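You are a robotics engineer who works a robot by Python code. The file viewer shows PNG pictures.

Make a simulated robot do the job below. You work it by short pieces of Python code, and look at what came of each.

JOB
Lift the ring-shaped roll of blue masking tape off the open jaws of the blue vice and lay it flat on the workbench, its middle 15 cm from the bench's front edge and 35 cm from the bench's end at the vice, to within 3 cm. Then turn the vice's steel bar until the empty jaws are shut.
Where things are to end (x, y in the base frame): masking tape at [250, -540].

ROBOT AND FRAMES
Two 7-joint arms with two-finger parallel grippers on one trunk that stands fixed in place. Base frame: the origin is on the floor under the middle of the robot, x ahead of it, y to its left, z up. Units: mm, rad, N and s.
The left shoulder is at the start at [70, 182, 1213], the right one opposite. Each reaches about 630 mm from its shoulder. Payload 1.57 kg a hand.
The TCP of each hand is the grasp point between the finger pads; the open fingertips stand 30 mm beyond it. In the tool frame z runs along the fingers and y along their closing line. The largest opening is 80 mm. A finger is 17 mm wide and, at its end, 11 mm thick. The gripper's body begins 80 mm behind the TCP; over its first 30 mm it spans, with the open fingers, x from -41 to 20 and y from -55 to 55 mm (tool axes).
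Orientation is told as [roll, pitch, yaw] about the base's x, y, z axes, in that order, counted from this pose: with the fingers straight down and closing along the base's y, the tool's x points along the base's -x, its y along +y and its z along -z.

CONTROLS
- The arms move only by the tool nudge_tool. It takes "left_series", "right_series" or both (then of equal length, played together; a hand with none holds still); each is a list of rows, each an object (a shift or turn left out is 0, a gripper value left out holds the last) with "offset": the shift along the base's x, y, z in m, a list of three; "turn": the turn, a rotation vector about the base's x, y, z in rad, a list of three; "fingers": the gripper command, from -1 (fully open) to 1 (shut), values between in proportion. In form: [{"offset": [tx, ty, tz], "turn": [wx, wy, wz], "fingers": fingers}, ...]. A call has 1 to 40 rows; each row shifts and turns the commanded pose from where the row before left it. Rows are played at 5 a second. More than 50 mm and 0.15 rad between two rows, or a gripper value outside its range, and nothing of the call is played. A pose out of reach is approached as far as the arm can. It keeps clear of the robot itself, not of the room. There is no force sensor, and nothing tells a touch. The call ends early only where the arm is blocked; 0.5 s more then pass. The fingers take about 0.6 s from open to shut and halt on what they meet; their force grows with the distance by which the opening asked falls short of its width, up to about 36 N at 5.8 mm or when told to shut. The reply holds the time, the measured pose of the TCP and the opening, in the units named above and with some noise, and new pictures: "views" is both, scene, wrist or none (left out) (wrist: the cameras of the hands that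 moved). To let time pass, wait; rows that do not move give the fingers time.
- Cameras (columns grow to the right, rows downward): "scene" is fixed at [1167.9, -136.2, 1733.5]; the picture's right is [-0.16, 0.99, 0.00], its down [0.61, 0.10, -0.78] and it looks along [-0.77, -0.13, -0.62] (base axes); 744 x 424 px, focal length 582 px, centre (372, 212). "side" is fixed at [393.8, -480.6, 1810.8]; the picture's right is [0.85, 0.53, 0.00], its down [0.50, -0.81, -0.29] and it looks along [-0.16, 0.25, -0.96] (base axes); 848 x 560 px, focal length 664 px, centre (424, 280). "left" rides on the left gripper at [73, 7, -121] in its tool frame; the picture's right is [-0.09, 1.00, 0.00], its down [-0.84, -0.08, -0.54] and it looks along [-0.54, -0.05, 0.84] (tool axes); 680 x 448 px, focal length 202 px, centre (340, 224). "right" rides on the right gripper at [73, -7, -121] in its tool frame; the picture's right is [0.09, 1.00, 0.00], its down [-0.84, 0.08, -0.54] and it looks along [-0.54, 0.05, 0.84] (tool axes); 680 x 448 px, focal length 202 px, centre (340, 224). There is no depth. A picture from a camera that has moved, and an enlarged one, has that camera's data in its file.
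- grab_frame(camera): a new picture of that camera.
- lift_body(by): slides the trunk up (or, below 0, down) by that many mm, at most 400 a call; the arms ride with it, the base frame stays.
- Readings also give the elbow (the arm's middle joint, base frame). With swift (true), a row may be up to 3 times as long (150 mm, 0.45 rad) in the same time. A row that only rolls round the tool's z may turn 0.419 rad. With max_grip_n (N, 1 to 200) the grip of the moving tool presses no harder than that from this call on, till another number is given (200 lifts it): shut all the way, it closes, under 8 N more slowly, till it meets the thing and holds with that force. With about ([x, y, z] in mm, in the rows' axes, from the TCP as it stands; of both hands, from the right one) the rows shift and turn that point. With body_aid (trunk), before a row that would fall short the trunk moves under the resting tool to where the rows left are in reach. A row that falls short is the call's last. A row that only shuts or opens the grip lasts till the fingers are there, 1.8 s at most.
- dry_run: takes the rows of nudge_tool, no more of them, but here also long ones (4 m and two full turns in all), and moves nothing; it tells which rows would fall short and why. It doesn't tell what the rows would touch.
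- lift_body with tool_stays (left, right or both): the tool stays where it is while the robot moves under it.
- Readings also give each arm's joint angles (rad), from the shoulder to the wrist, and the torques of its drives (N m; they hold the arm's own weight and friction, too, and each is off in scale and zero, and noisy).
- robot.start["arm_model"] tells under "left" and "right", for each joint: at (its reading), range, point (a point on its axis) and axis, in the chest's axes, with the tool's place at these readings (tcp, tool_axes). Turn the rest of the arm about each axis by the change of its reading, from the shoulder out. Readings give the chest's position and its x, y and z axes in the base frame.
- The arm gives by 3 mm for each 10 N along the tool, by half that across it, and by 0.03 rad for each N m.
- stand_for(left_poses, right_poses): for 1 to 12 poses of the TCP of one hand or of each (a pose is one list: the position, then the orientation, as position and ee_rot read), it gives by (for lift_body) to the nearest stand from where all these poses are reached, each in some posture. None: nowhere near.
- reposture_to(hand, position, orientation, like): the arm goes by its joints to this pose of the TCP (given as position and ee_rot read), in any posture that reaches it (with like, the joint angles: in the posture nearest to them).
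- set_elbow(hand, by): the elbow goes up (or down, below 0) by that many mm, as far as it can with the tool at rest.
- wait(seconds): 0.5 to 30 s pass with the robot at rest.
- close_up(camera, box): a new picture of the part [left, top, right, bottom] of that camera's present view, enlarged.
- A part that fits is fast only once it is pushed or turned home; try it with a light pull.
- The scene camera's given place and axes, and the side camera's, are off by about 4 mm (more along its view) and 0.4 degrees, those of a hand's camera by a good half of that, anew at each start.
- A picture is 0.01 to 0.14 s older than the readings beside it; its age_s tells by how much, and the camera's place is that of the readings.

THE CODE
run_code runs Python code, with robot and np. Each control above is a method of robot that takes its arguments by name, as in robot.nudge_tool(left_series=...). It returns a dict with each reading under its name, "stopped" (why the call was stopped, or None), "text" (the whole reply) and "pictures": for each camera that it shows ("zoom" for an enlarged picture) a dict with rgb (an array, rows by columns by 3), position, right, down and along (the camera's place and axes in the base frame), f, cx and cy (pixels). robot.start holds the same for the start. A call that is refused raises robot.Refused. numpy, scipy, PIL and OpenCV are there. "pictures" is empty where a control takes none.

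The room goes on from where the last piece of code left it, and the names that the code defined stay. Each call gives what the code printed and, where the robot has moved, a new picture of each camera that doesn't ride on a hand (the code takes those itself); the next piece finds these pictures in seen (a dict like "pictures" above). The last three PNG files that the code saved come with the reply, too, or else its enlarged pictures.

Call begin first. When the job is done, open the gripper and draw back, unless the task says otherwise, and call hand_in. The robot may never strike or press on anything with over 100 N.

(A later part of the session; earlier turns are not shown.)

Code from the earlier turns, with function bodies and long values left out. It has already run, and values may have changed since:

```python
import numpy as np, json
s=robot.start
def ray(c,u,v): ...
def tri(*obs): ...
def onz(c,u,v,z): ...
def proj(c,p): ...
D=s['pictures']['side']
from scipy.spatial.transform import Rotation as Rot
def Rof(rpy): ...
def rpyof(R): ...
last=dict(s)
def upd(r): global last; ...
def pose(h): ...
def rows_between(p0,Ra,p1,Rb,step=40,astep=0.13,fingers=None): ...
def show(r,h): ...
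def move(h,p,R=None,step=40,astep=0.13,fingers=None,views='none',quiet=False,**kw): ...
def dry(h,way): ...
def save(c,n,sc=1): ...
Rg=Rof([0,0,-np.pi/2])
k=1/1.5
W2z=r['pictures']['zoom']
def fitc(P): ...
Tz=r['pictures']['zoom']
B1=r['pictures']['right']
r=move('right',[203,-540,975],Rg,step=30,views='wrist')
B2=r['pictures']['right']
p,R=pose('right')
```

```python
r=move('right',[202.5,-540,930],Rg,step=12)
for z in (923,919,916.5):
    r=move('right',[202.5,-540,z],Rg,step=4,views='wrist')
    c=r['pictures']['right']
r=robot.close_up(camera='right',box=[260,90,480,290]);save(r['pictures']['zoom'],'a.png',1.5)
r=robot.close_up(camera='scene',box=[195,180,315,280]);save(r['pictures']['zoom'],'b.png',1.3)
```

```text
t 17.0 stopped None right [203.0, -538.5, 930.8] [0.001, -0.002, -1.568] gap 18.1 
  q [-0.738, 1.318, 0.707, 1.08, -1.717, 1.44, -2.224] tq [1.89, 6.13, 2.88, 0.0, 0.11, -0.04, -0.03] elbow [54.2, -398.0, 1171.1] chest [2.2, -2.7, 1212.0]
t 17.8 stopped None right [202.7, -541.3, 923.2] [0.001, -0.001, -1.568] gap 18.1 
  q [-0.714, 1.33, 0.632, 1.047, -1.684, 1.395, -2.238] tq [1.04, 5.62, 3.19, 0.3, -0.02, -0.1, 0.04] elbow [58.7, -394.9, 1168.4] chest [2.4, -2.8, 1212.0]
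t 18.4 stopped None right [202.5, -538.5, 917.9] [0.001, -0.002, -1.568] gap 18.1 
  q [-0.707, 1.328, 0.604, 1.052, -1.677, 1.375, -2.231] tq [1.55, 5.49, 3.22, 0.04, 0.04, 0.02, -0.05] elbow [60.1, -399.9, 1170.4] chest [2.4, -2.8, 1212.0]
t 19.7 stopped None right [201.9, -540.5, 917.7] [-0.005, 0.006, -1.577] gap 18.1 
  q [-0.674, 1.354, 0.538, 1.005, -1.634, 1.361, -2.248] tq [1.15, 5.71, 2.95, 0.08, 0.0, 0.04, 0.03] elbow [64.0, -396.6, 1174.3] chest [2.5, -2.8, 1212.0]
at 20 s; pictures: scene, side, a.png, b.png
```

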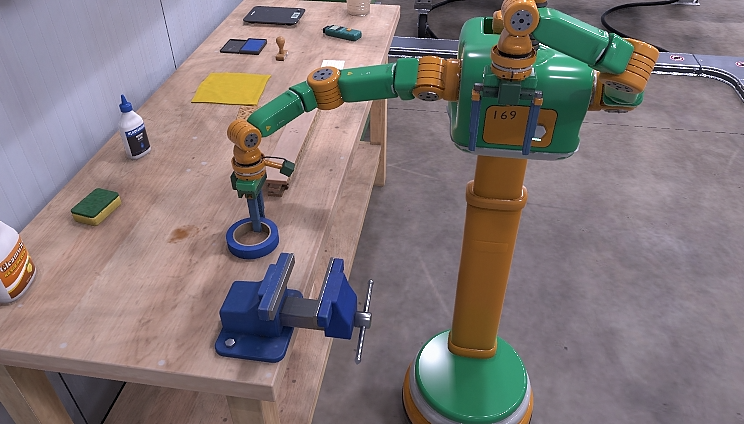

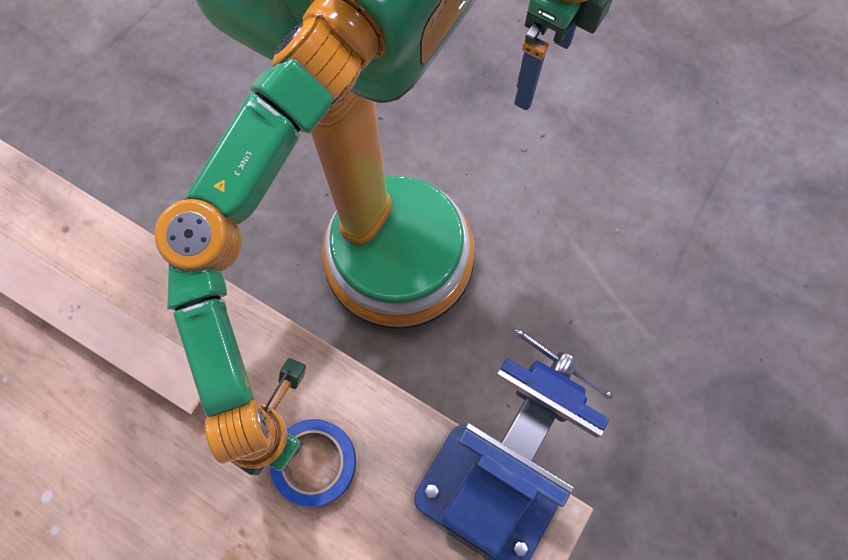

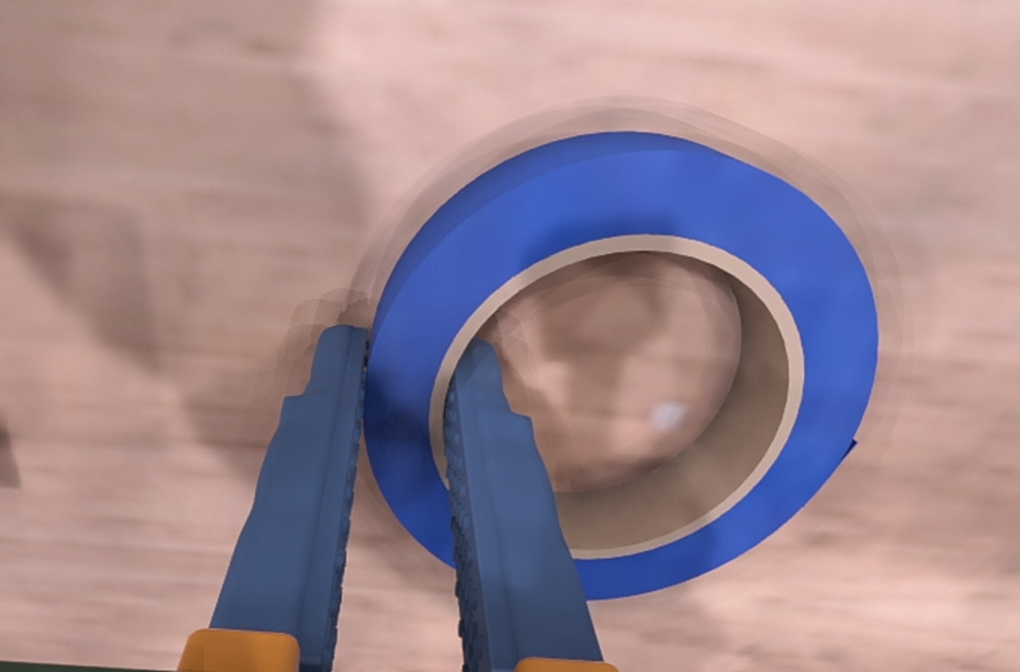

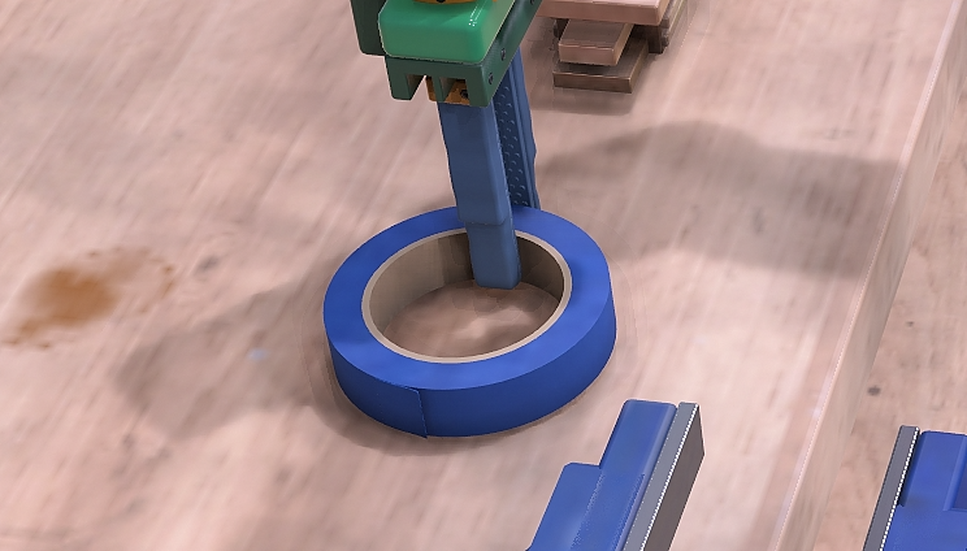

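```python
r0=robot.close_up(camera='right',box=[260,90,480,290]);B3=r0['pictures']['zoom']
print(tri((B1,567*k,304*k),(B2,599*k,282*k),(B3,667*k,414*k)))
r=upd(robot.nudge_tool(right_series=[{'offset':[0,0,-0.003]},{}]));show(r,'right')
r=robot.close_up(camera='right',box=[260,90,480,290]);B4=r['pictures']['zoom'];save(B4,'a.png',1.5)
```

```text
(array([ 276.3, -556.1,  873.3]), [1.2, 0.6, 0.6])
t 20.2 stopped None right [201.8, -540.4, 914.3] [0.0, 0.005, -1.576] gap 18.1 
  q [-0.66, 1.356, 0.503, 0.998, -1.621, 1.34, -2.251] tq [1.39, 5.69, 2.19, -0.19, 0.16, 0.13, 0.0] elbow [64.8, -398.4, 1174.8] chest [0.4, -2.3, 1213.8]
at 20 s; pictures: scene, side, a.png
```

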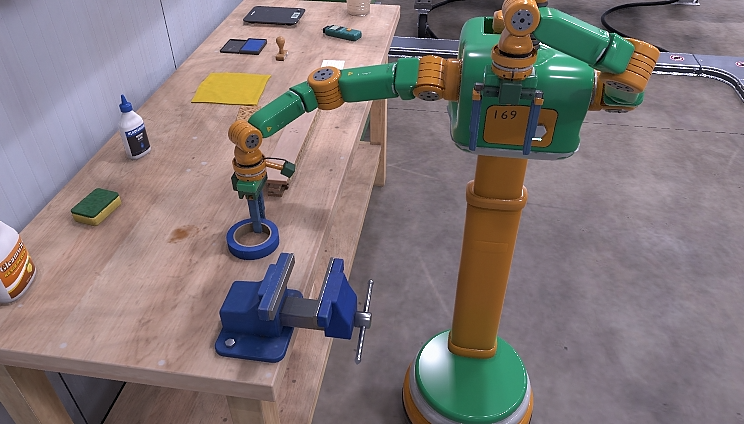

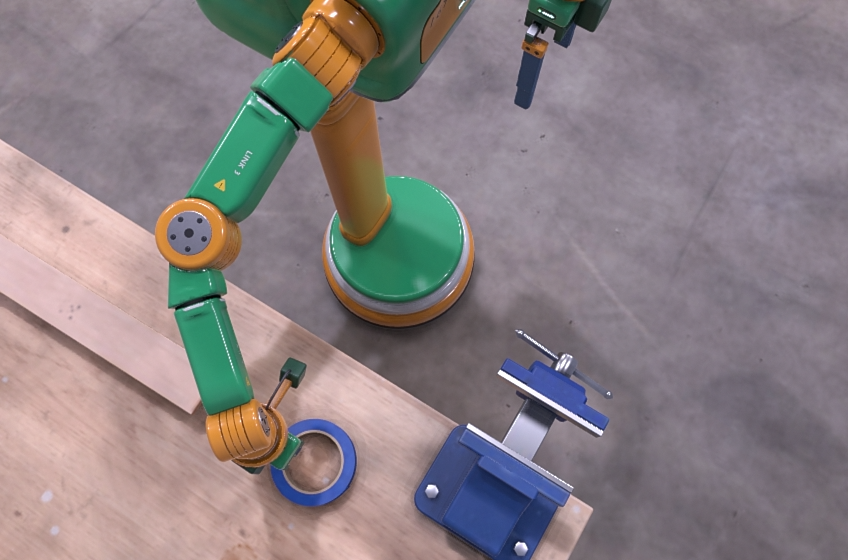

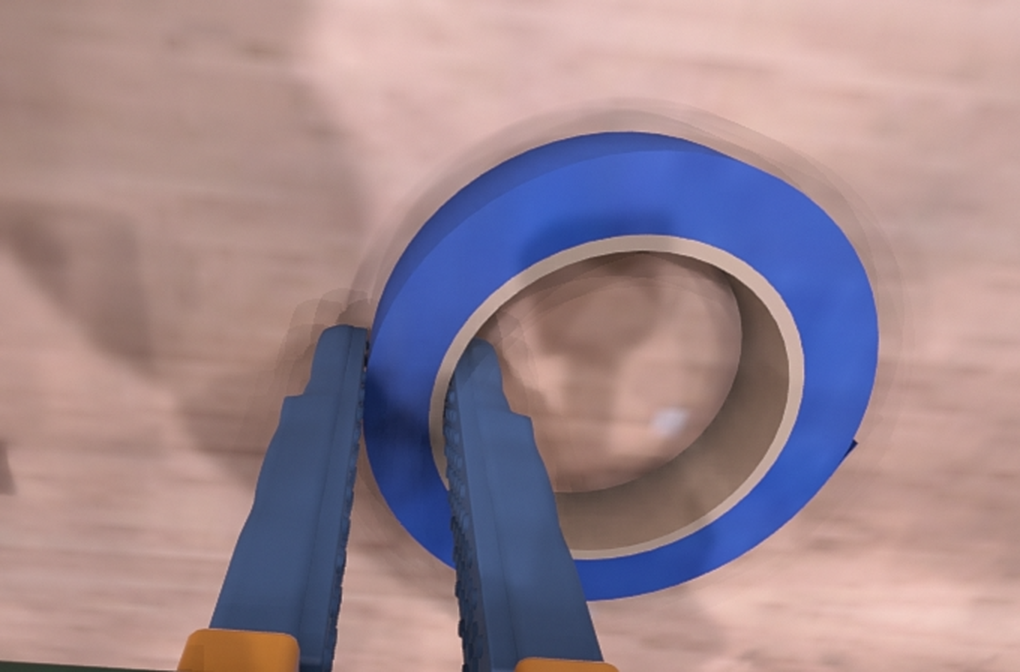

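```python
for i in range(2):
    r=upd(robot.nudge_tool(right_series=[{'offset':[0,0,-0.002]},{}]));show(r,'right')
    r=upd(robot.wait(seconds=0.5));show(r,'right')
    if r['right_joint torques'][1]<4.3: break
r=robot.close_up(camera='right',box=[260,90,480,290]);B5=r['pictures']['zoom'];save(B5,'a.png',1.5)
```

```text
t 20.6 stopped None right [201.9, -540.6, 914.2] [0.0, 0.003, -1.576] gap 18.1 
  q [-0.649, 1.361, 0.482, 0.986, -1.611, 1.333, -2.258] tq [-0.04, 3.79, 1.87, -0.06, -0.13, 0.1, 0.06] elbow [64.6, -398.0, 1174.9] chest [0.8, -1.4, 1213.3]
t 21.1 stopped None right [201.9, -540.6, 914.2] [0.0, 0.003, -1.576] gap 18.1 
  q [-0.648, 1.363, 0.482, 0.986, -1.611, 1.335, -2.26] tq [0.14, 4.15, 1.65, -0.2, -0.24, 0.13, 0.06] elbow [64.6, -398.0, 1174.9] chest [0.9, -1.3, 1213.2]
at 21 s; pictures: scene, side, a.png
```

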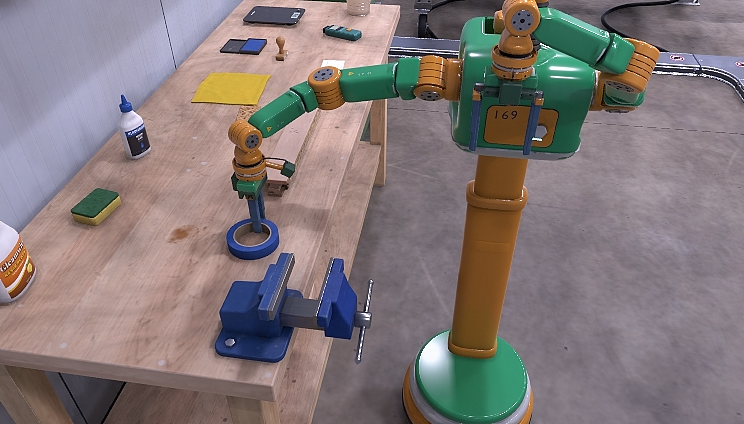

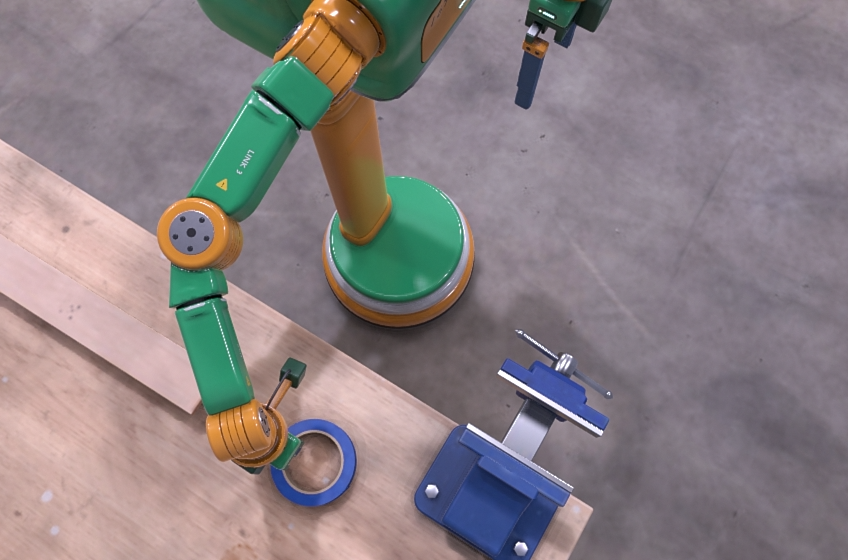

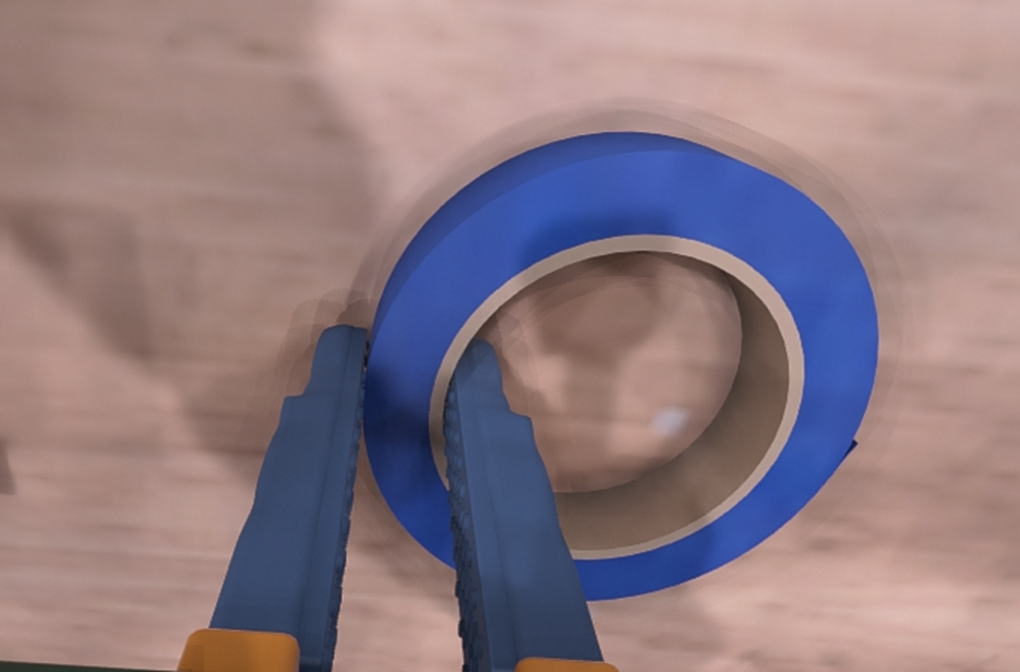

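```python
r=upd(robot.nudge_tool(right_series=[{'offset':[0,0,0.0015]},{'fingers':-0.15},{},{}]));show(r,'right')
p,_=pose('right')
r=move('right',[p[0],p[1],975],Rg,step=15)
r=move('right',[250,-480,1060],Rg,step=30,views='wrist');c=r['pictures']['right'];T2=c;save(c,'a.png',1.5)
```

```text
t 22.3 stopped None right [202.4, -540.0, 913.6] [-0.002, 0.005, -1.576] gap 46.3 
  q [-0.675, 1.346, 0.527, 1.012, -1.634, 1.344, -2.244] tq [1.27, 6.13, 2.84, 0.2, -0.02, 0.03, 0.04] elbow [62.3, -394.5, 1173.6] chest [2.3, -2.6, 1214.1]
t 24.5 stopped None right [201.3, -540.9, 974.8] [-0.002, 0.005, -1.576] gap 46.3 
  q [-0.768, 1.321, 0.953, 1.114, -1.805, 1.644, -2.222] tq [1.34, 5.41, 2.82, 0.73, -0.04, -0.02, 0.02] elbow [54.2, -398.9, 1176.0] chest [2.3, -2.4, 1214.1]
t 25.8 stopped None right [251.8, -477.4, 1060.4] [-0.002, -0.004, -1.568] gap 46.3 
  q [-0.693, 1.449, 1.094, 1.421, -1.74, 1.943, -1.855] tq [2.55, 4.81, 3.23, 0.19, 0.08, 0.05, -0.02] elbow [73.9, -403.1, 1200.3] chest [2.1, -3.9, 1213.0]
at 26 s; pictures: scene, side, a.png
```

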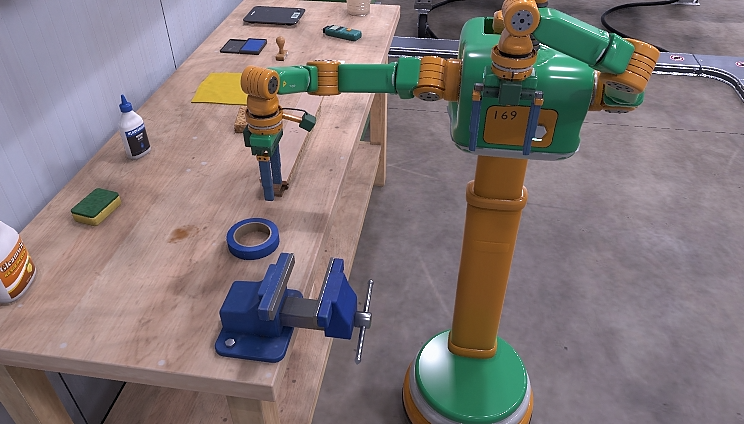

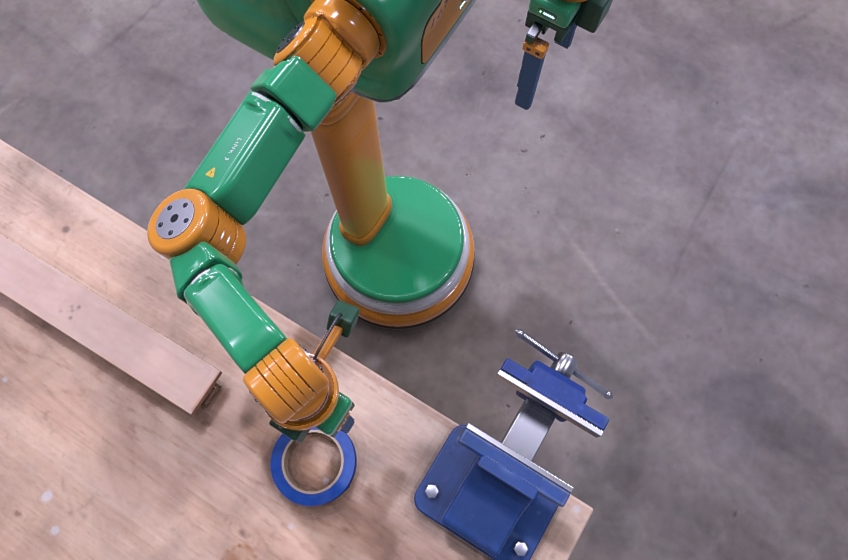

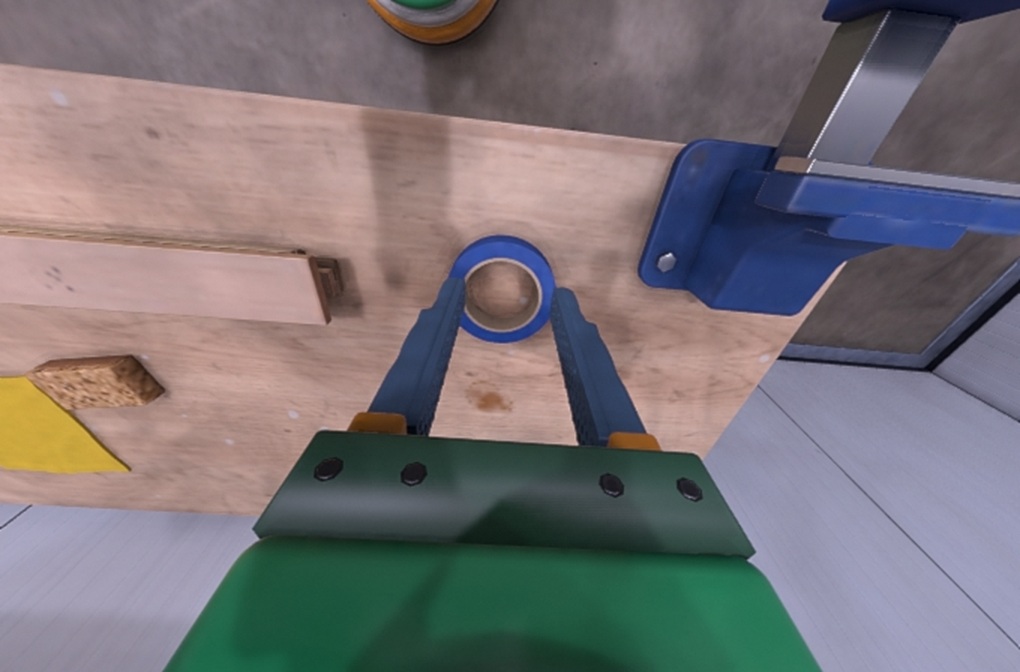

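```python
print('tape',onz(T2,502*k,295*k,903),onz(seen['side'],314,463,903),onz(seen['scene'],252,233,903))
from scipy.optimize import least_squares
AM=s['arm_model']
def fk(h,q):
    m=AM[h];R=np.eye(3);t=np.zeros(3);pts=[];axs=[]
    for i in range(7):
        a=np.array(m['axis'][i]);p=np.array(m['point'][i])
        pts.append(R@p+t);axs.append(R@a)
        Ri=Rot.from_rotvec(a/np.linalg.norm(a)*(q[i]-m['at'][i])).as_matrix()
        t=t+R@(p-Ri@p);R=R@Ri
    return R@np.array(m['tcp'])+t,R@np.array(m['tool_axes']).T,np.array(pts),np.array(axs)
q=last['right_joint angles'];P,R,pts,_=fk('right',q);print(P+last['chest position'],rpyof(R),pts[3]+last['chest position'])
lim=np.array(AM['right']['range'])
def ik(p,R,cz,q0,w=0.02):
    c=np.array([3,-1,cz]);mid=lim.mean(1);half=(lim[:,1]-lim[:,0])/2
    def f(q):
        P,Rr,_,_=fk('right',q)
        return np.r_[(P+c-p),200*Rot.from_matrix(Rr@R.T).as_rotvec(),w*(q-q0),0.3*((q-mid)/half)**5]
    o=least_squares(f,np.clip(q0,lim[:,0]+1e-3,lim[:,1]-1e-3),bounds=(lim[:,0],lim[:,1]),max_nfev=60)
    return o.x,np.linalg.norm(o.fun[:6])
def Rtool(a,b=0):
    z=np.array([np.sin(a)*np.cos(b),-np.cos(a)*np.cos(b),-np.sin(b)]);x=np.array([0,0,1.])-z*z[2];x/=np.linalg.norm(x)
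    return np.c_[x,np.cross(z,x),z]
Rc=Rtool(np.radians(25));rng=np.random.default_rng(0)
for cz in(1050,980):
  out=[]
  for i in range(14):
    q,e=ik(np.array([472,-270,927])-30*Rc[:,2],Rc,cz,rng.uniform(lim[:,0],lim[:,1]))
    if e<1: out.append(q);print(cz,q.round(2),(fk('right',q)[2][3]+[3,-1,cz]).round())
```

```text
tape [ 249. -538.  903.] [ 256.4 -534.5  903. ] [ 247.9 -552.2  903. ]
[ 249.90455656 -477.83836592 1062.79090606] [ 0.00321097 -0.00930767 -1.56688016] [  73.74188109 -403.10783694 1201.76099012]
1050 [ 0.56 -0.07 -0.53  1.41  1.75  1.7   1.21] [ 203. -154.  877.]
1050 [ 1.75  0.01 -2.5   1.41 -2.14  1.99  2.53] [ 289. -169. 1071.]
1050 [ 0.53 -0.13 -0.45  1.41 -1.46 -1.63 -1.94] [ 198. -144.  875.]
1050 [ 0.53 -0.12 -0.47  1.41 -1.45 -1.64 -1.94] [ 198. -146.  875.]
1050 [ 0.62  0.03 -0.67  1.41 -1.24 -1.82 -1.9 ] [ 213. -173.  883.]
1050 [ 0.64  0.05 -0.7   1.41 -1.21 -1.85 -1.89] [ 216. -177.  885.]
1050 [ 0.6  -0.01 -0.62  1.41 -1.29 -1.78 -1.91] [ 210. -167.  881.]
980 [ 0.68 -0.11 -0.48  1.56 -1.4  -1.7  -2.21] [ 223. -147.  825.]
980 [ 0.7  -0.08 -0.51  1.56  1.77  1.74  0.94] [ 225. -152.  827.]
980 [ 0.67 -0.14 -0.44  1.56  1.71  1.67  0.93] [ 220. -142.  824.]
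980 [ 2.03  0.02 -2.51  1.56 -2.02  1.96  2.45] [ 275. -171. 1061.]
at 26 s; pictures: none, as the robot has not moved
```

```python
CX,CZ=472.3,927.5
def tip(th,y,r=60): return np.array([CX+r*np.cos(th),y,CZ+r*np.sin(th)])
def evalc(a,b,cz,q0):
    Rc=Rtool(np.radians(a),np.radians(b));Q=[];E=[]
    for y in(-268,-340):
        q=np.array(q0)
        for th in np.linspace(0,2*np.pi,8,endpoint=False):
            q,e=ik(tip(th,y)-30*Rc[:,2],Rc,cz,q);Q.append(q);E.append(e)
    Q=np.array(Q);print(a,b,cz,'err',round(max(E),1),'min',Q.min(0).round(2),'max',Q.max(0).round(2))
for a,b,cz in[(20,0,1000),(25,0,1000),(25,0,1050),(30,0,1050),(25,10,1050),(25,10,1100),(35,0,1050),(20,10,1060)]:
    evalc(a,b,cz,[0.56,-0.07,-0.53,1.41,1.75,1.7,1.21])
```

```text
20 0 1000 err 0.0 min [ 0.37 -0.2  -0.52  0.69  1.52  1.51  0.7 ] max [ 1.08 -0.03 -0.24  1.92  1.93  1.75  1.46]
25 0 1000 err 0.0 min [ 0.29 -0.16 -0.5   1.01  1.57  1.44  0.64] max [ 0.92  0.02 -0.24  2.05  1.87  1.7   1.33]
25 0 1050 err 0.0 min [ 0.2  -0.14 -0.55  0.84  1.56  1.43  0.85] max [ 0.88  0.02 -0.26  1.93  1.9   1.67  1.58]
30 0 1050 err 0.0 min [ 0.12 -0.1  -0.53  1.08  1.6   1.35  0.81] max [ 0.75  0.07 -0.25  2.05  1.9   1.61  1.47]
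25 10 1050 err 0.0 min [ 0.27 -0.2  -0.46  0.98  1.68  1.45  0.66] max [ 0.9  -0.01 -0.18  2.03  2.    1.76  1.38]
25 10 1100 err 0.0 min [ 0.18 -0.17 -0.54  0.78  1.69  1.41  0.87] max [ 0.88  0.01 -0.21  1.91  2.04  1.71  1.63]
35 0 1050 err 0.0 min [ 0.05 -0.06 -0.52  1.27  1.66  1.26  0.76] max [ 0.65  0.12 -0.22  2.16  1.98  1.55  1.4 ]
20 10 1060 err 0.0 min [ 0.33 -0.23 -0.5   0.61  1.64  1.5   0.77] max [ 1.06 -0.04 -0.19  1.89  2.08  1.8   1.57]
at 26 s; pictures: none, as the robot has not moved
```

```python
r=move('right',[290,-400,1130],Rg,fingers=1,max_grip_n=200)
r=move('right',[330,-300,1170],Rg)
dry('left',[([290,120,1180],Rof([0,0,0.3])),([260,300,1150],Rof([0,0,0.7]))])
Rc=Rtool(np.radians(25))
Pst=np.array([400,-175,1140.])
q1,e=ik(Pst,Rc,1212,np.array([0.56,-0.07,-0.53,1.41,1.75,1.7,1.21]));print(q1.round(2),e)
q2,e=ik(Pst,Rc,1212,np.array([0.56,-0.07,-0.53,1.41,-1.4,-1.7,-1.95]));print(q2.round(2),e)
qa=np.array(last['right_joint angles'])
for qq in(q1,q2):
    print([tuple((fk('right',qa+(qq-qa)*t)[0]+[3,-1,1212]).round().astype(int).tolist()) for t in np.linspace(0,1,9)])
```

```text
t 26.9 stopped None right [272.1, -436.0, 1098.5] [0.006, -0.005, -1.57] gap 0.0 
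  q [-0.644, 1.555, 1.103, 1.541, -1.607, 2.021, -1.623] tq [2.86, 4.52, 3.22, -0.12, 0.02, -0.05, -0.02] elbow [88.5, -396.4, 1220.3] chest [2.0, -4.2, 1213.1]
t 28.6 stopped None right [329.7, -300.5, 1168.4] [-0.001, 0.0, -1.569] gap 0.0 
  q [-0.515, 2.112, 0.885, 1.578, -1.086, 1.838, -1.14] tq [4.2, 3.0, 3.06, -1.13, 0.1, -0.12, 0.01] elbow [146.3, -360.1, 1315.4] chest [1.9, -2.6, 1212.1]
every row is in reach
[ 0.49 -0.28 -0.66  1.65  1.49  1.85  0.91] 0.0010259976304851622
[ 0.49 -0.28 -0.66  1.65 -1.66 -1.85 -2.23] 0.0010246244473174843
[(328, -297, 1170), (280, -271, 1149), (250, -236, 1163), (233, -223, 1201), (226, -245, 1234), (237, -286, 1234), (276, -308, 1199), (339, -275, 1155), (400, -175, 1140)]
[(328, -297, 1170), (393, -325, 1145), (446, -359, 1132), (483, -385, 1121), (502, -388, 1111), (506, -364, 1106), (492, -315, 1111), (457, -249, 1125), (400, -175, 1140)]
at 29 s; pictures: scene, side
```

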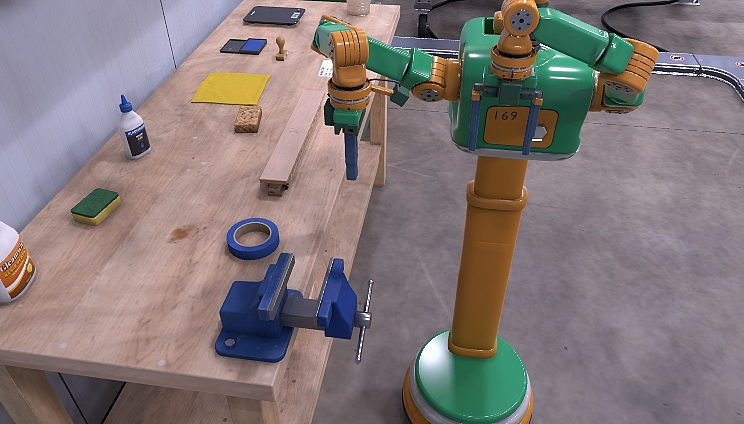

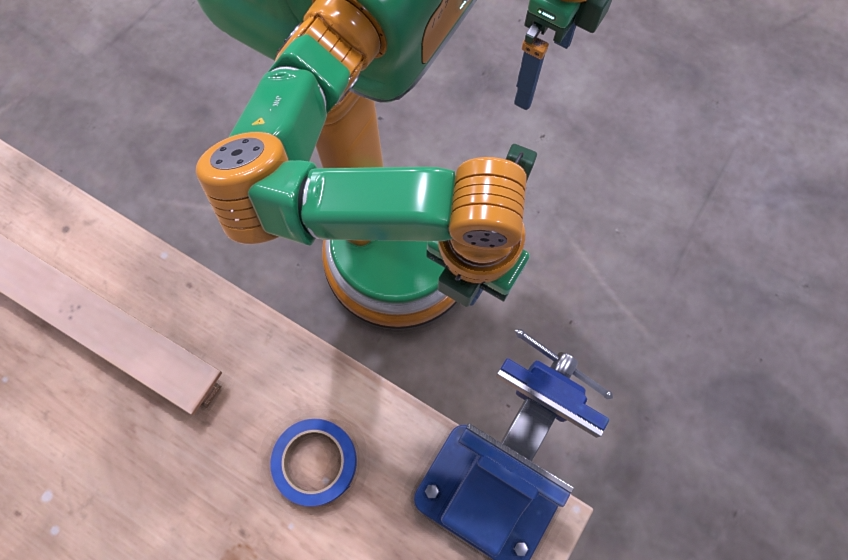

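```python
r=move('left',[290,120,1180],Rof([0,0,0.3]))
r=move('left',[260,300,1150],Rof([0,0,0.7]))
r=move('right',[335,-295,1195],Rg)
Pst=np.array([430,-185,1165.])
q2,e=ik(Pst,Rc,1212,np.array([0.56,-0.07,-0.53,1.41,-1.4,-1.7,-1.95]));print(q2.round(2),e,rpyof(Rc))
qa=np.array(last['right_joint angles'])
print([tuple((fk('right',qa+(q2-qa)*t)[0]+[3,-1,1212]).round().astype(int).tolist()) for t in np.linspace(0,1,9)])
print(Rof(rpyof(Rc)).round(3))
```

```text
t 30.5 stopped None left [288.3, 121.9, 1179.5] [-0.006, -0.007, 0.301] gap 80.1 
  q [2.218, 0.688, -1.518, 1.883, -0.941, 1.827, -1.548] tq [4.43, -0.2, 2.38, -1.85, 0.06, -0.01, 0.0] elbow [213.6, 302.3, 1323.0] chest [2.1, -1.1, 1212.6]
t 32.0 stopped None left [260.3, 301.6, 1149.7] [0.001, 0.008, 0.696] gap 80.1 
  q [2.693, 1.377, -2.086, 1.977, -1.129, 2.028, -1.794] tq [2.4, -3.77, 2.4, -0.74, -0.04, -0.08, 0.03] elbow [102.8, 392.2, 1262.7] chest [1.0, 1.0, 1213.1]
t 32.7 stopped None right [332.7, -294.6, 1197.2] [-0.001, 0.0, -1.569] gap 0.0 
  q [-0.461, 2.217, 0.833, 1.449, -1.011, 1.868, -1.203] tq [3.65, 3.62, 2.72, -1.2, -0.02, -0.11, 0.04] elbow [151.1, -348.7, 1335.5] chest [3.1, 1.5, 1212.6]
solution.py:74: UserWarning: Gimbal lock detected. Setting third angle to zero since it is not possible to uniquely determine all angles.
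[ 0.66 -0.27 -0.6   1.55 -1.55 -1.83 -2.25] 0.0009006795227700615 [-2.00712864  1.57079633  0.        ]
[(332, -295, 1196), (399, -335, 1179), (452, -383, 1172), (488, -420, 1160), (509, -430, 1144), (518, -405, 1132), (512, -349, 1133), (484, -272, 1146), (430, -185, 1165)]
[[-0.    -0.906  0.423]
 [-0.    -0.423 -0.906]
 [ 1.    -0.    -0.   ]]
at 33 s; pictures: scene, side
```

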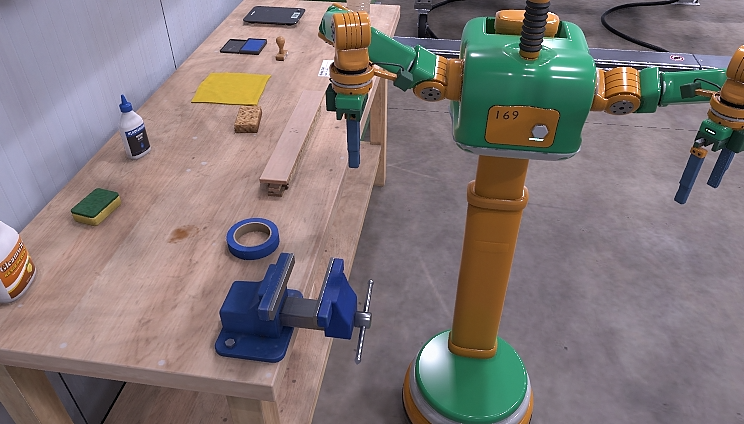

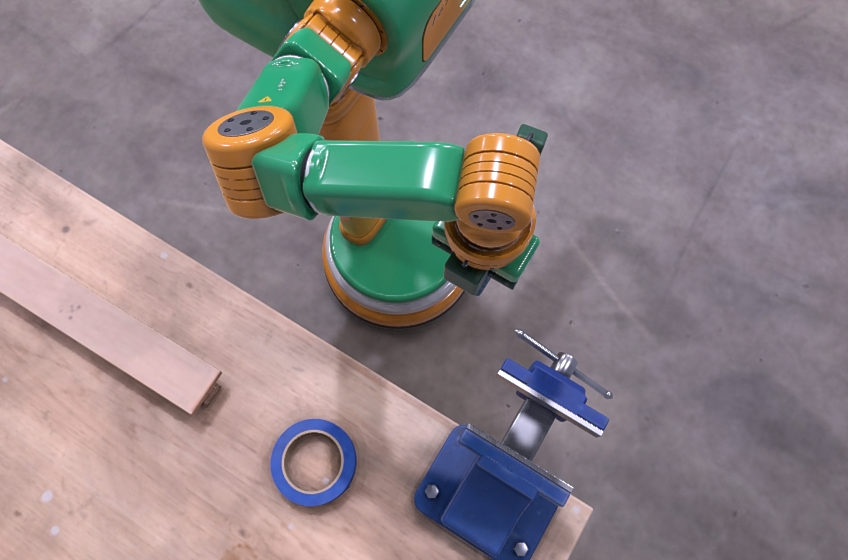

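```python
Rc=Rtool(np.radians(25),np.radians(4))
q2,e=ik(Pst,Rc,1212,q2)
try:
    r=upd(robot.reposture_to(hand='right',position=Pst.tolist(),orientation=rpyof(Rc).tolist(),like=q2.tolist()));show(r,'right')
    print(pose('right')[1].round(3),fk('right',r['right_joint angles'])[1].round(3))
except robot.Refused as e: print(e)
```

```text
t 38.4 stopped None right [429.4, -184.9, 1165.5] [0.012, 1.498, 2.02] gap 0.0 
  q [2.105, -0.143, -2.393, 1.578, 1.356, -2.025, -0.646] tq [5.56, 1.24, 1.13, -1.82, -0.43, -0.68, -0.01] elbow [262.1, -136.3, 1309.9] chest [2.6, 1.8, 1212.4]
[[ 0.032 -0.906  0.422]
 [-0.066 -0.423 -0.904]
 [ 0.997  0.001 -0.073]] [[ 0.028 -0.906  0.422]
 [-0.064 -0.423 -0.904]
 [ 0.998 -0.002 -0.07 ]]
at 38 s; pictures: scene, side
```

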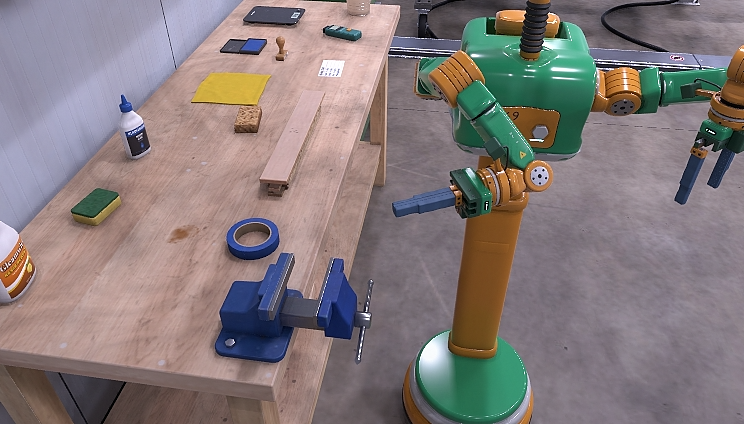

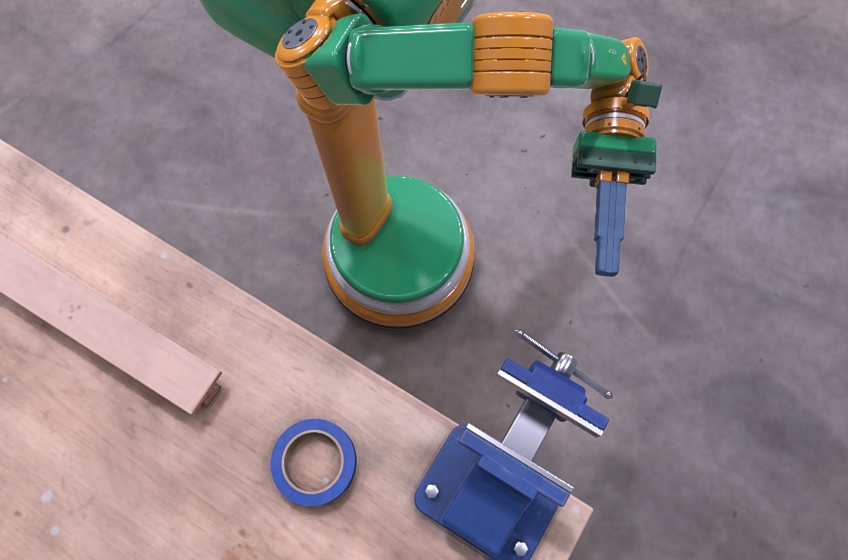

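```python
qu=last['right_joint angles']
for a,b,cz in[(25,0,1000),(25,4,1040),(30,4,1040),(30,10,1040),(25,10,1000),(35,5,1040)]:
    evalc(a,b,cz,qu)
P2=np.array([465,-245,1150.])
for q0 in ([0.56,-0.07,-0.53,1.41,-1.4,-1.7,-1.95],[0.56,-0.07,-0.53,1.41,1.75,1.7,1.2]):
    q,e=ik(P2,Rc,1212,np.array(q0));print(q.round(2),e)
    qa=np.array(qu);print([tuple((fk('right',qa+(q-qa)*t)[0]+[3,-1,1212]).round().astype(int).tolist()) for t in np.linspace(0,1,9)])
```

```text
25 0 1000 err 14.5 min [ 1.58 -0.06 -2.57  1.01  0.45 -2.01 -1.08] max [ 2.25  0.36 -2.17  2.02  1.36 -1.86 -0.35]
25 4 1040 err 6.3 min [ 1.45 -0.05 -2.57  0.94  0.38 -2.01 -1.07] max [ 2.14  0.37 -2.07  1.99  1.34 -1.82 -0.3 ]
30 4 1040 err 11.1 min [ 1.44 -0.02 -2.57  1.17  0.26 -2.01 -1.  ] max [ 2.18  0.47 -2.03  2.09  1.27 -1.81 -0.25]
30 10 1040 err 0.0 min [ 1.54  0.03 -2.57  1.22  0.43 -1.97 -1.05] max [ 2.24  0.52 -2.07  2.16  1.29 -1.77 -0.3 ]
25 10 1000 err 0.0 min [ 1.71  0.02 -2.55  1.07  0.64 -1.94 -1.14] max [ 2.34  0.43 -2.12  2.09  1.42 -1.8  -0.43]
35 5 1040 err 13.1 min [ 1.38  0.03 -2.57  1.37  0.11 -2.01 -1.07] max [ 2.22  0.58 -1.91  2.2   1.2  -1.79 -0.21]
[ 0.7  -0.14 -0.42  1.53 -1.37 -1.7  -2.21] 0.00040035471899984676
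[(429, -186, 1166), (459, -104, 1130), (470, -27, 1120), (476, 26, 1138), (487, 39, 1169), (504, 6, 1195), (515, -64, 1201), (505, -155, 1182), (465, -245, 1150)]
[ 0.69 -0.15 -0.41  1.53  1.76  1.69  0.93] 0.0003936858474710711
[(429, -186, 1166), (420, -66, 1026), (343, 97, 979), (266, 233, 1058), (257, 281, 1217), (332, 216, 1359), (442, 63, 1395), (504, -114, 1307), (465, -245, 1150)]
at 38 s; pictures: none, as the robot has not moved
```

```python
P2=np.array([470,-265,1160.])
q,e=ik(P2,Rc,1212,np.array([0.7,0.0,-0.6,1.53,-1.3,-1.8,-2.1]),w=0.5);print(q.round(2),e)
try:
    r=upd(robot.reposture_to(hand='right',position=P2.tolist(),orientation=rpyof(Rc).tolist(),like=q.tolist()));show(r,'right')
except robot.Refused as e: print(e)
```

```text
[ 0.76 -0.02 -0.47  1.56 -1.24 -1.75 -2.23] 0.0005825177900448688
t 39.6 stopped None right [469.2, -265.4, 1159.2] [0.063, 1.498, 2.072] gap 0.0 
  q [2.002, 0.194, -2.384, 1.581, 0.974, -1.972, -0.805] tq [6.49, -0.27, 1.63, -1.58, -0.6, -0.57, 0.01] elbow [271.6, -213.8, 1290.0] chest [2.5, 0.8, 1213.6]
at 40 s; pictures: scene, side
```

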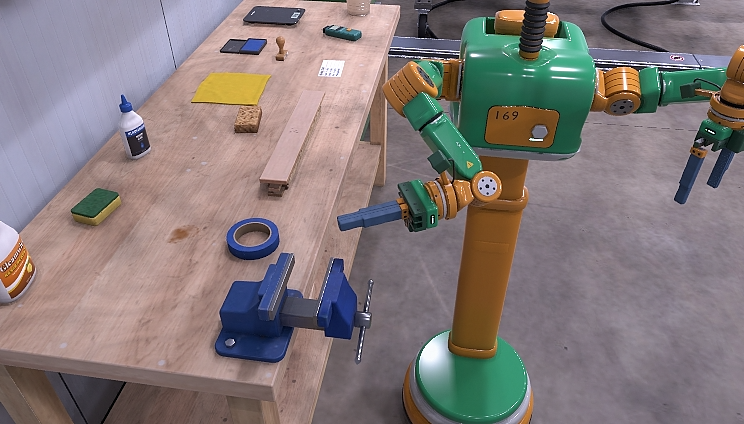

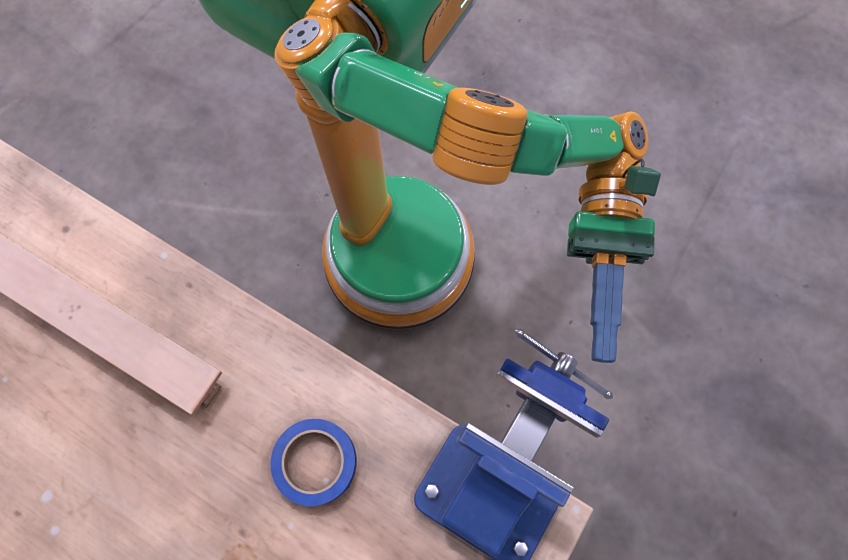

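```python
qu=last['right_joint angles']
for a,b,cz in[(20,12,980),(20,16,980),(22,14,950),(25,14,980),(25,12,940),(20,12,920),(18,18,1000),(22,18,1000)]:
    evalc(a,b,cz,qu)
```

```text
20 12 980 err 0.0 min [ 1.75 -0.01 -2.51  0.81  0.75 -1.92 -1.26] max [ 2.37  0.38 -2.12  1.98  1.51 -1.79 -0.54]
20 16 980 err 0.0 min [ 1.8   0.   -2.47  0.8   0.83 -1.89 -1.28] max [ 2.4   0.42 -2.11  1.98  1.52 -1.76 -0.58]
22 14 950 err 0.0 min [ 1.9   0.03 -2.47  0.91  0.8  -1.9  -1.33] max [ 2.48  0.43 -2.11  2.01  1.52 -1.78 -0.62]
25 14 980 err 0.0 min [ 1.82  0.09 -2.49  1.08  0.74 -1.91 -1.23] max [ 2.43  0.48 -2.12  2.1   1.46 -1.77 -0.52]
25 12 940 err 0.0 min [ 1.94  0.08 -2.48  1.06  0.77 -1.91 -1.32] max [ 2.52  0.47 -2.12  2.09  1.49 -1.78 -0.6 ]
20 12 920 err 0.0 min [ 1.9  -0.03 -2.48  0.74  0.79 -1.91 -1.43] max [ 2.52  0.39 -2.08  1.94  1.55 -1.79 -0.7 ]
18 18 1000 err 0.0 min [ 1.71 -0.04 -2.46  0.66  0.79 -1.88 -1.32] max [ 2.33  0.42 -2.02  1.93  1.53 -1.76 -0.57]
22 18 1000 err 0.0 min [ 1.77  0.05 -2.45  0.92  0.79 -1.88 -1.23] max [ 2.37  0.47 -2.1   2.02  1.48 -1.74 -0.54]
at 40 s; pictures: none, as the robot has not moved
```

```python
Rc=Rtool(np.radians(21),np.radians(14))
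r=move('right',[440,-190,1180],Rc)
r=upd(robot.lift_body(by=-120));show(r,'right')
print(pose('right')[0]+30*pose('right')[1][:,2])
```

```text
t 40.6 stopped None right [440.4, -189.9, 1180.1] [-0.004, 1.328, 1.932] gap 0.0 
  q [2.112, -0.035, -2.248, 1.435, 1.34, -2.032, -0.831] tq [6.55, 1.33, 1.6, -1.41, -0.53, -0.5, 0.04] elbow [262.8, -157.0, 1311.7] chest [2.5, 2.5, 1212.8]
t 42.6 stopped None right [440.4, -189.9, 1059.8] [-0.007, 1.329, 1.929] gap 0.0 
  q [2.124, -0.051, -2.271, 1.431, 1.365, -2.012, -0.826] tq [5.97, 0.76, 1.2, -1.72, -0.61, -0.53, -0.02] elbow [262.7, -153.9, 1198.4] chest [2.0, 0.8, 1093.1]
[ 450.80822558 -217.10422677 1052.61676352]
at 43 s; pictures: scene, side
```

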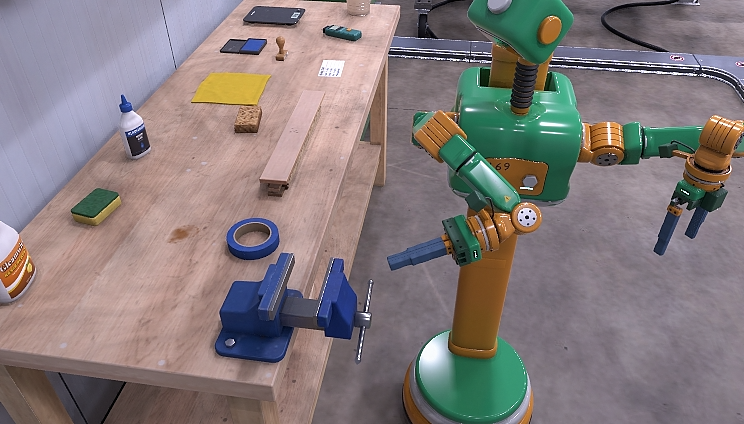

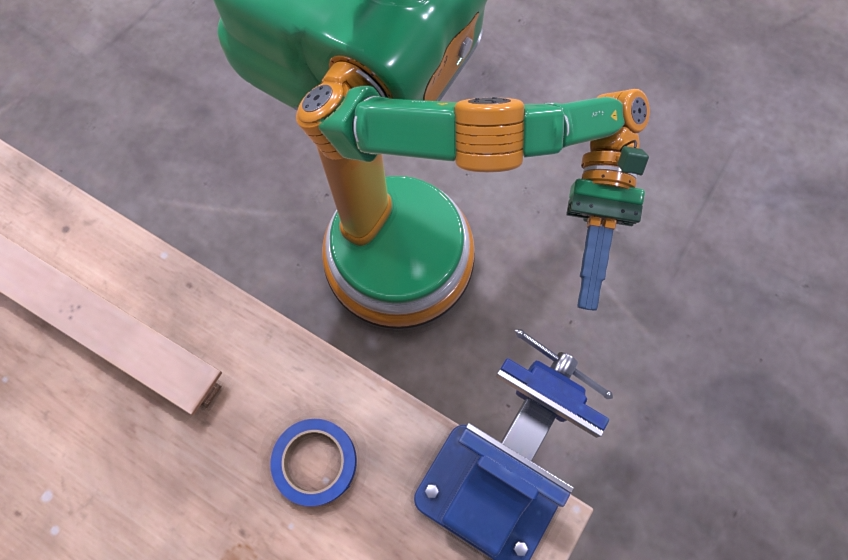

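```python
r=upd(robot.lift_body(by=-110));show(r,'right')
r=robot.grab_frame(camera='right');F1=r['pictures']['right'];save(F1,'a.png',1.5)
r=robot.close_up(camera='right',box=[220,90,460,290]);F1z=r['pictures']['zoom'];save(F1z,'b.png',1.5)
way=[]
for y in(-268,-342):
    for th in np.linspace(np.pi/2,np.pi/2+2*np.pi,13): way.append((tip(th,y)-30*Rc[:,2],Rc))
dry('right',way)
```

```text
t 44.4 stopped None right [439.9, -188.8, 948.6] [-0.007, 1.329, 1.929] gap 0.0 
  q [2.124, -0.052, -2.272, 1.433, 1.365, -2.012, -0.824] tq [5.89, 0.67, 1.24, -1.93, -0.6, -0.51, 0.05] elbow [263.2, -152.4, 1086.2] chest [2.3, 0.8, 984.7]
every row is in reach
at 44 s; pictures: scene, side, a.png, b.png
```

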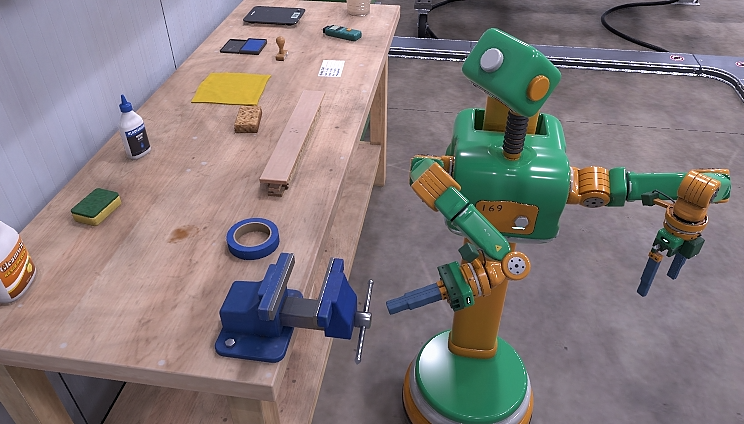

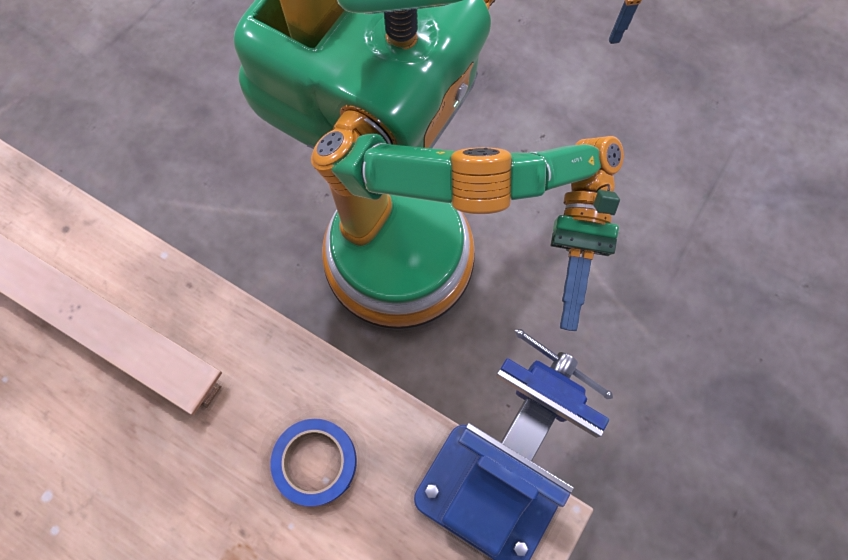

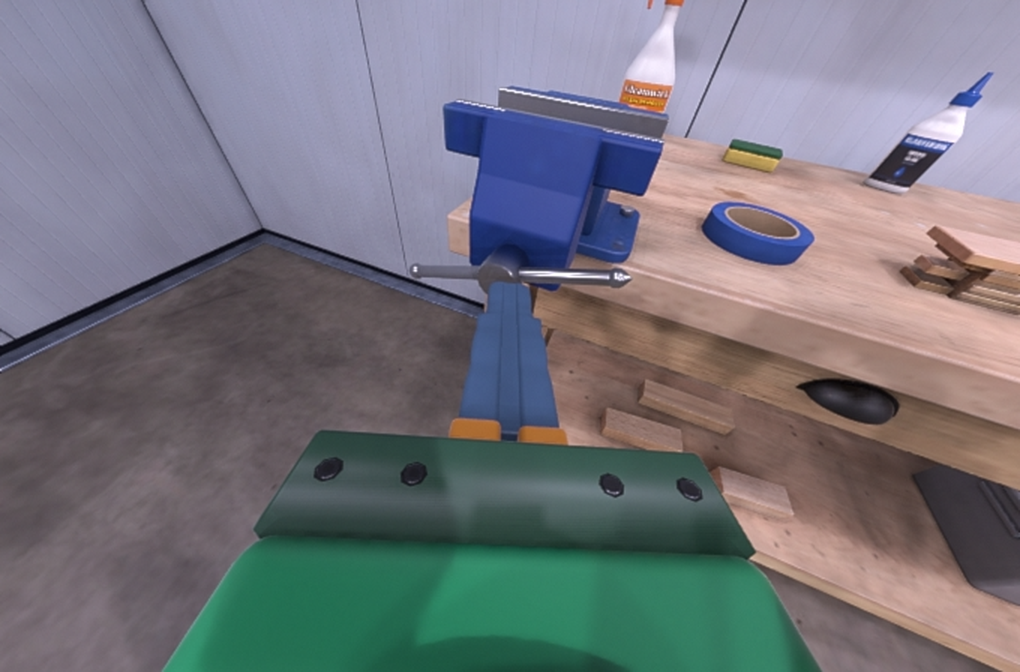

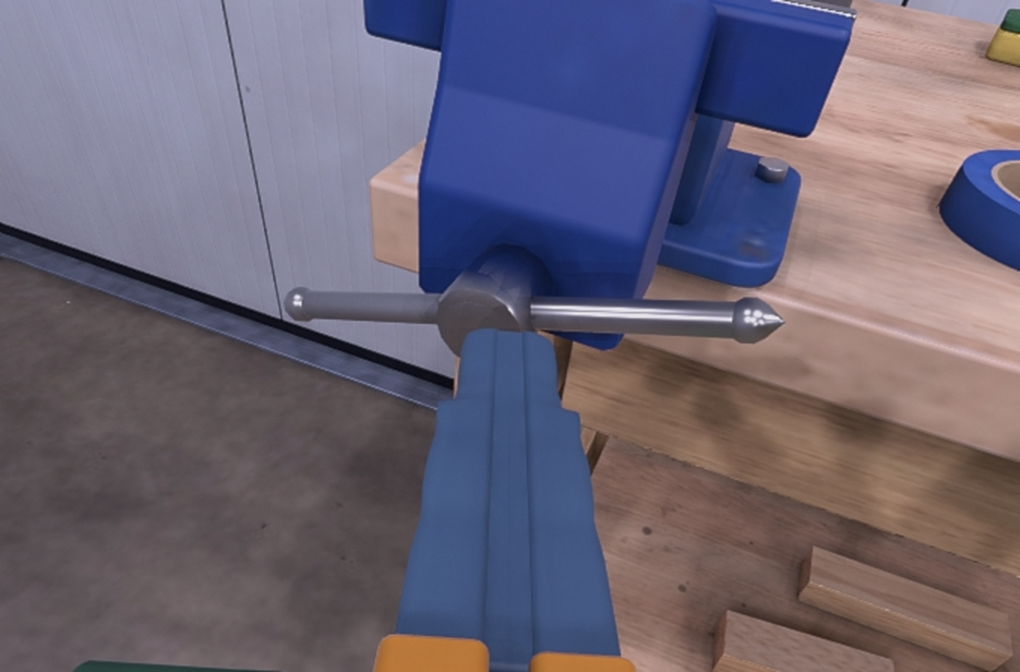

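```python
b1=tri((W2z,326*k,53*k),(F1z,752*k,320*k));b2=tri((W2z,678*k,116*k),(F1z,299*k,304*k));print(b1,b2,(b1[0]+b2[0])/2,np.linalg.norm(b1[0]-b2[0]))
print('tip',tri((W2z,303*k,50*k),(F1z,785*k,322*k)))
def ony(c,u,v,y):
    o,d=ray(c,u,v);return (o+d*(y-o[1])/d[1]).round(1)
print('hub face',ony(F1z,478*k,322*k,-244))
for n,u,v in[('LL',421,286),('LR',612,349),('UL',421,178),('UR',652,228),('hubback top',515,246)]: print(n,ony(F1z,u*k,v*k,-276))
print('corner UR',tri((W2z,422*k,137*k),(F1z,652*k,228*k)),'UL',tri((W2z,610*k,157*k),(F1z,421*k,178*k)))
r=robot.close_up(camera='side',box=[440,310,640,510]);G0=r['pictures']['zoom'];save(G0,'a.png',1.3)
```

```text
(array([ 400.1, -257. ,  948.5]), [0.5, 0.5]) (array([ 544.7, -256.6,  903.9]), [0.4, 0.4]) [ 472.4 -256.8  926.2] 151.3224371995112
tip (array([ 392.3, -257.3,  950.5]), [0.5, 0.5])
hub face [ 472.1 -244.   930.5]
LL [ 507.3 -276.   912.7]
LR [ 437.  -276.   911.7]
UL [ 507.  -276.   951.5]
UR [ 434.3 -276.   955.8]
hubback top [ 474.3 -276.   938.2]
corner UR (array([ 435. , -277.7,  955. ]), [0.5, 0.5]) UL (array([ 506.5, -276.4,  951.2]), [0.7, 0.7])
at 44 s; pictures: a.png
```

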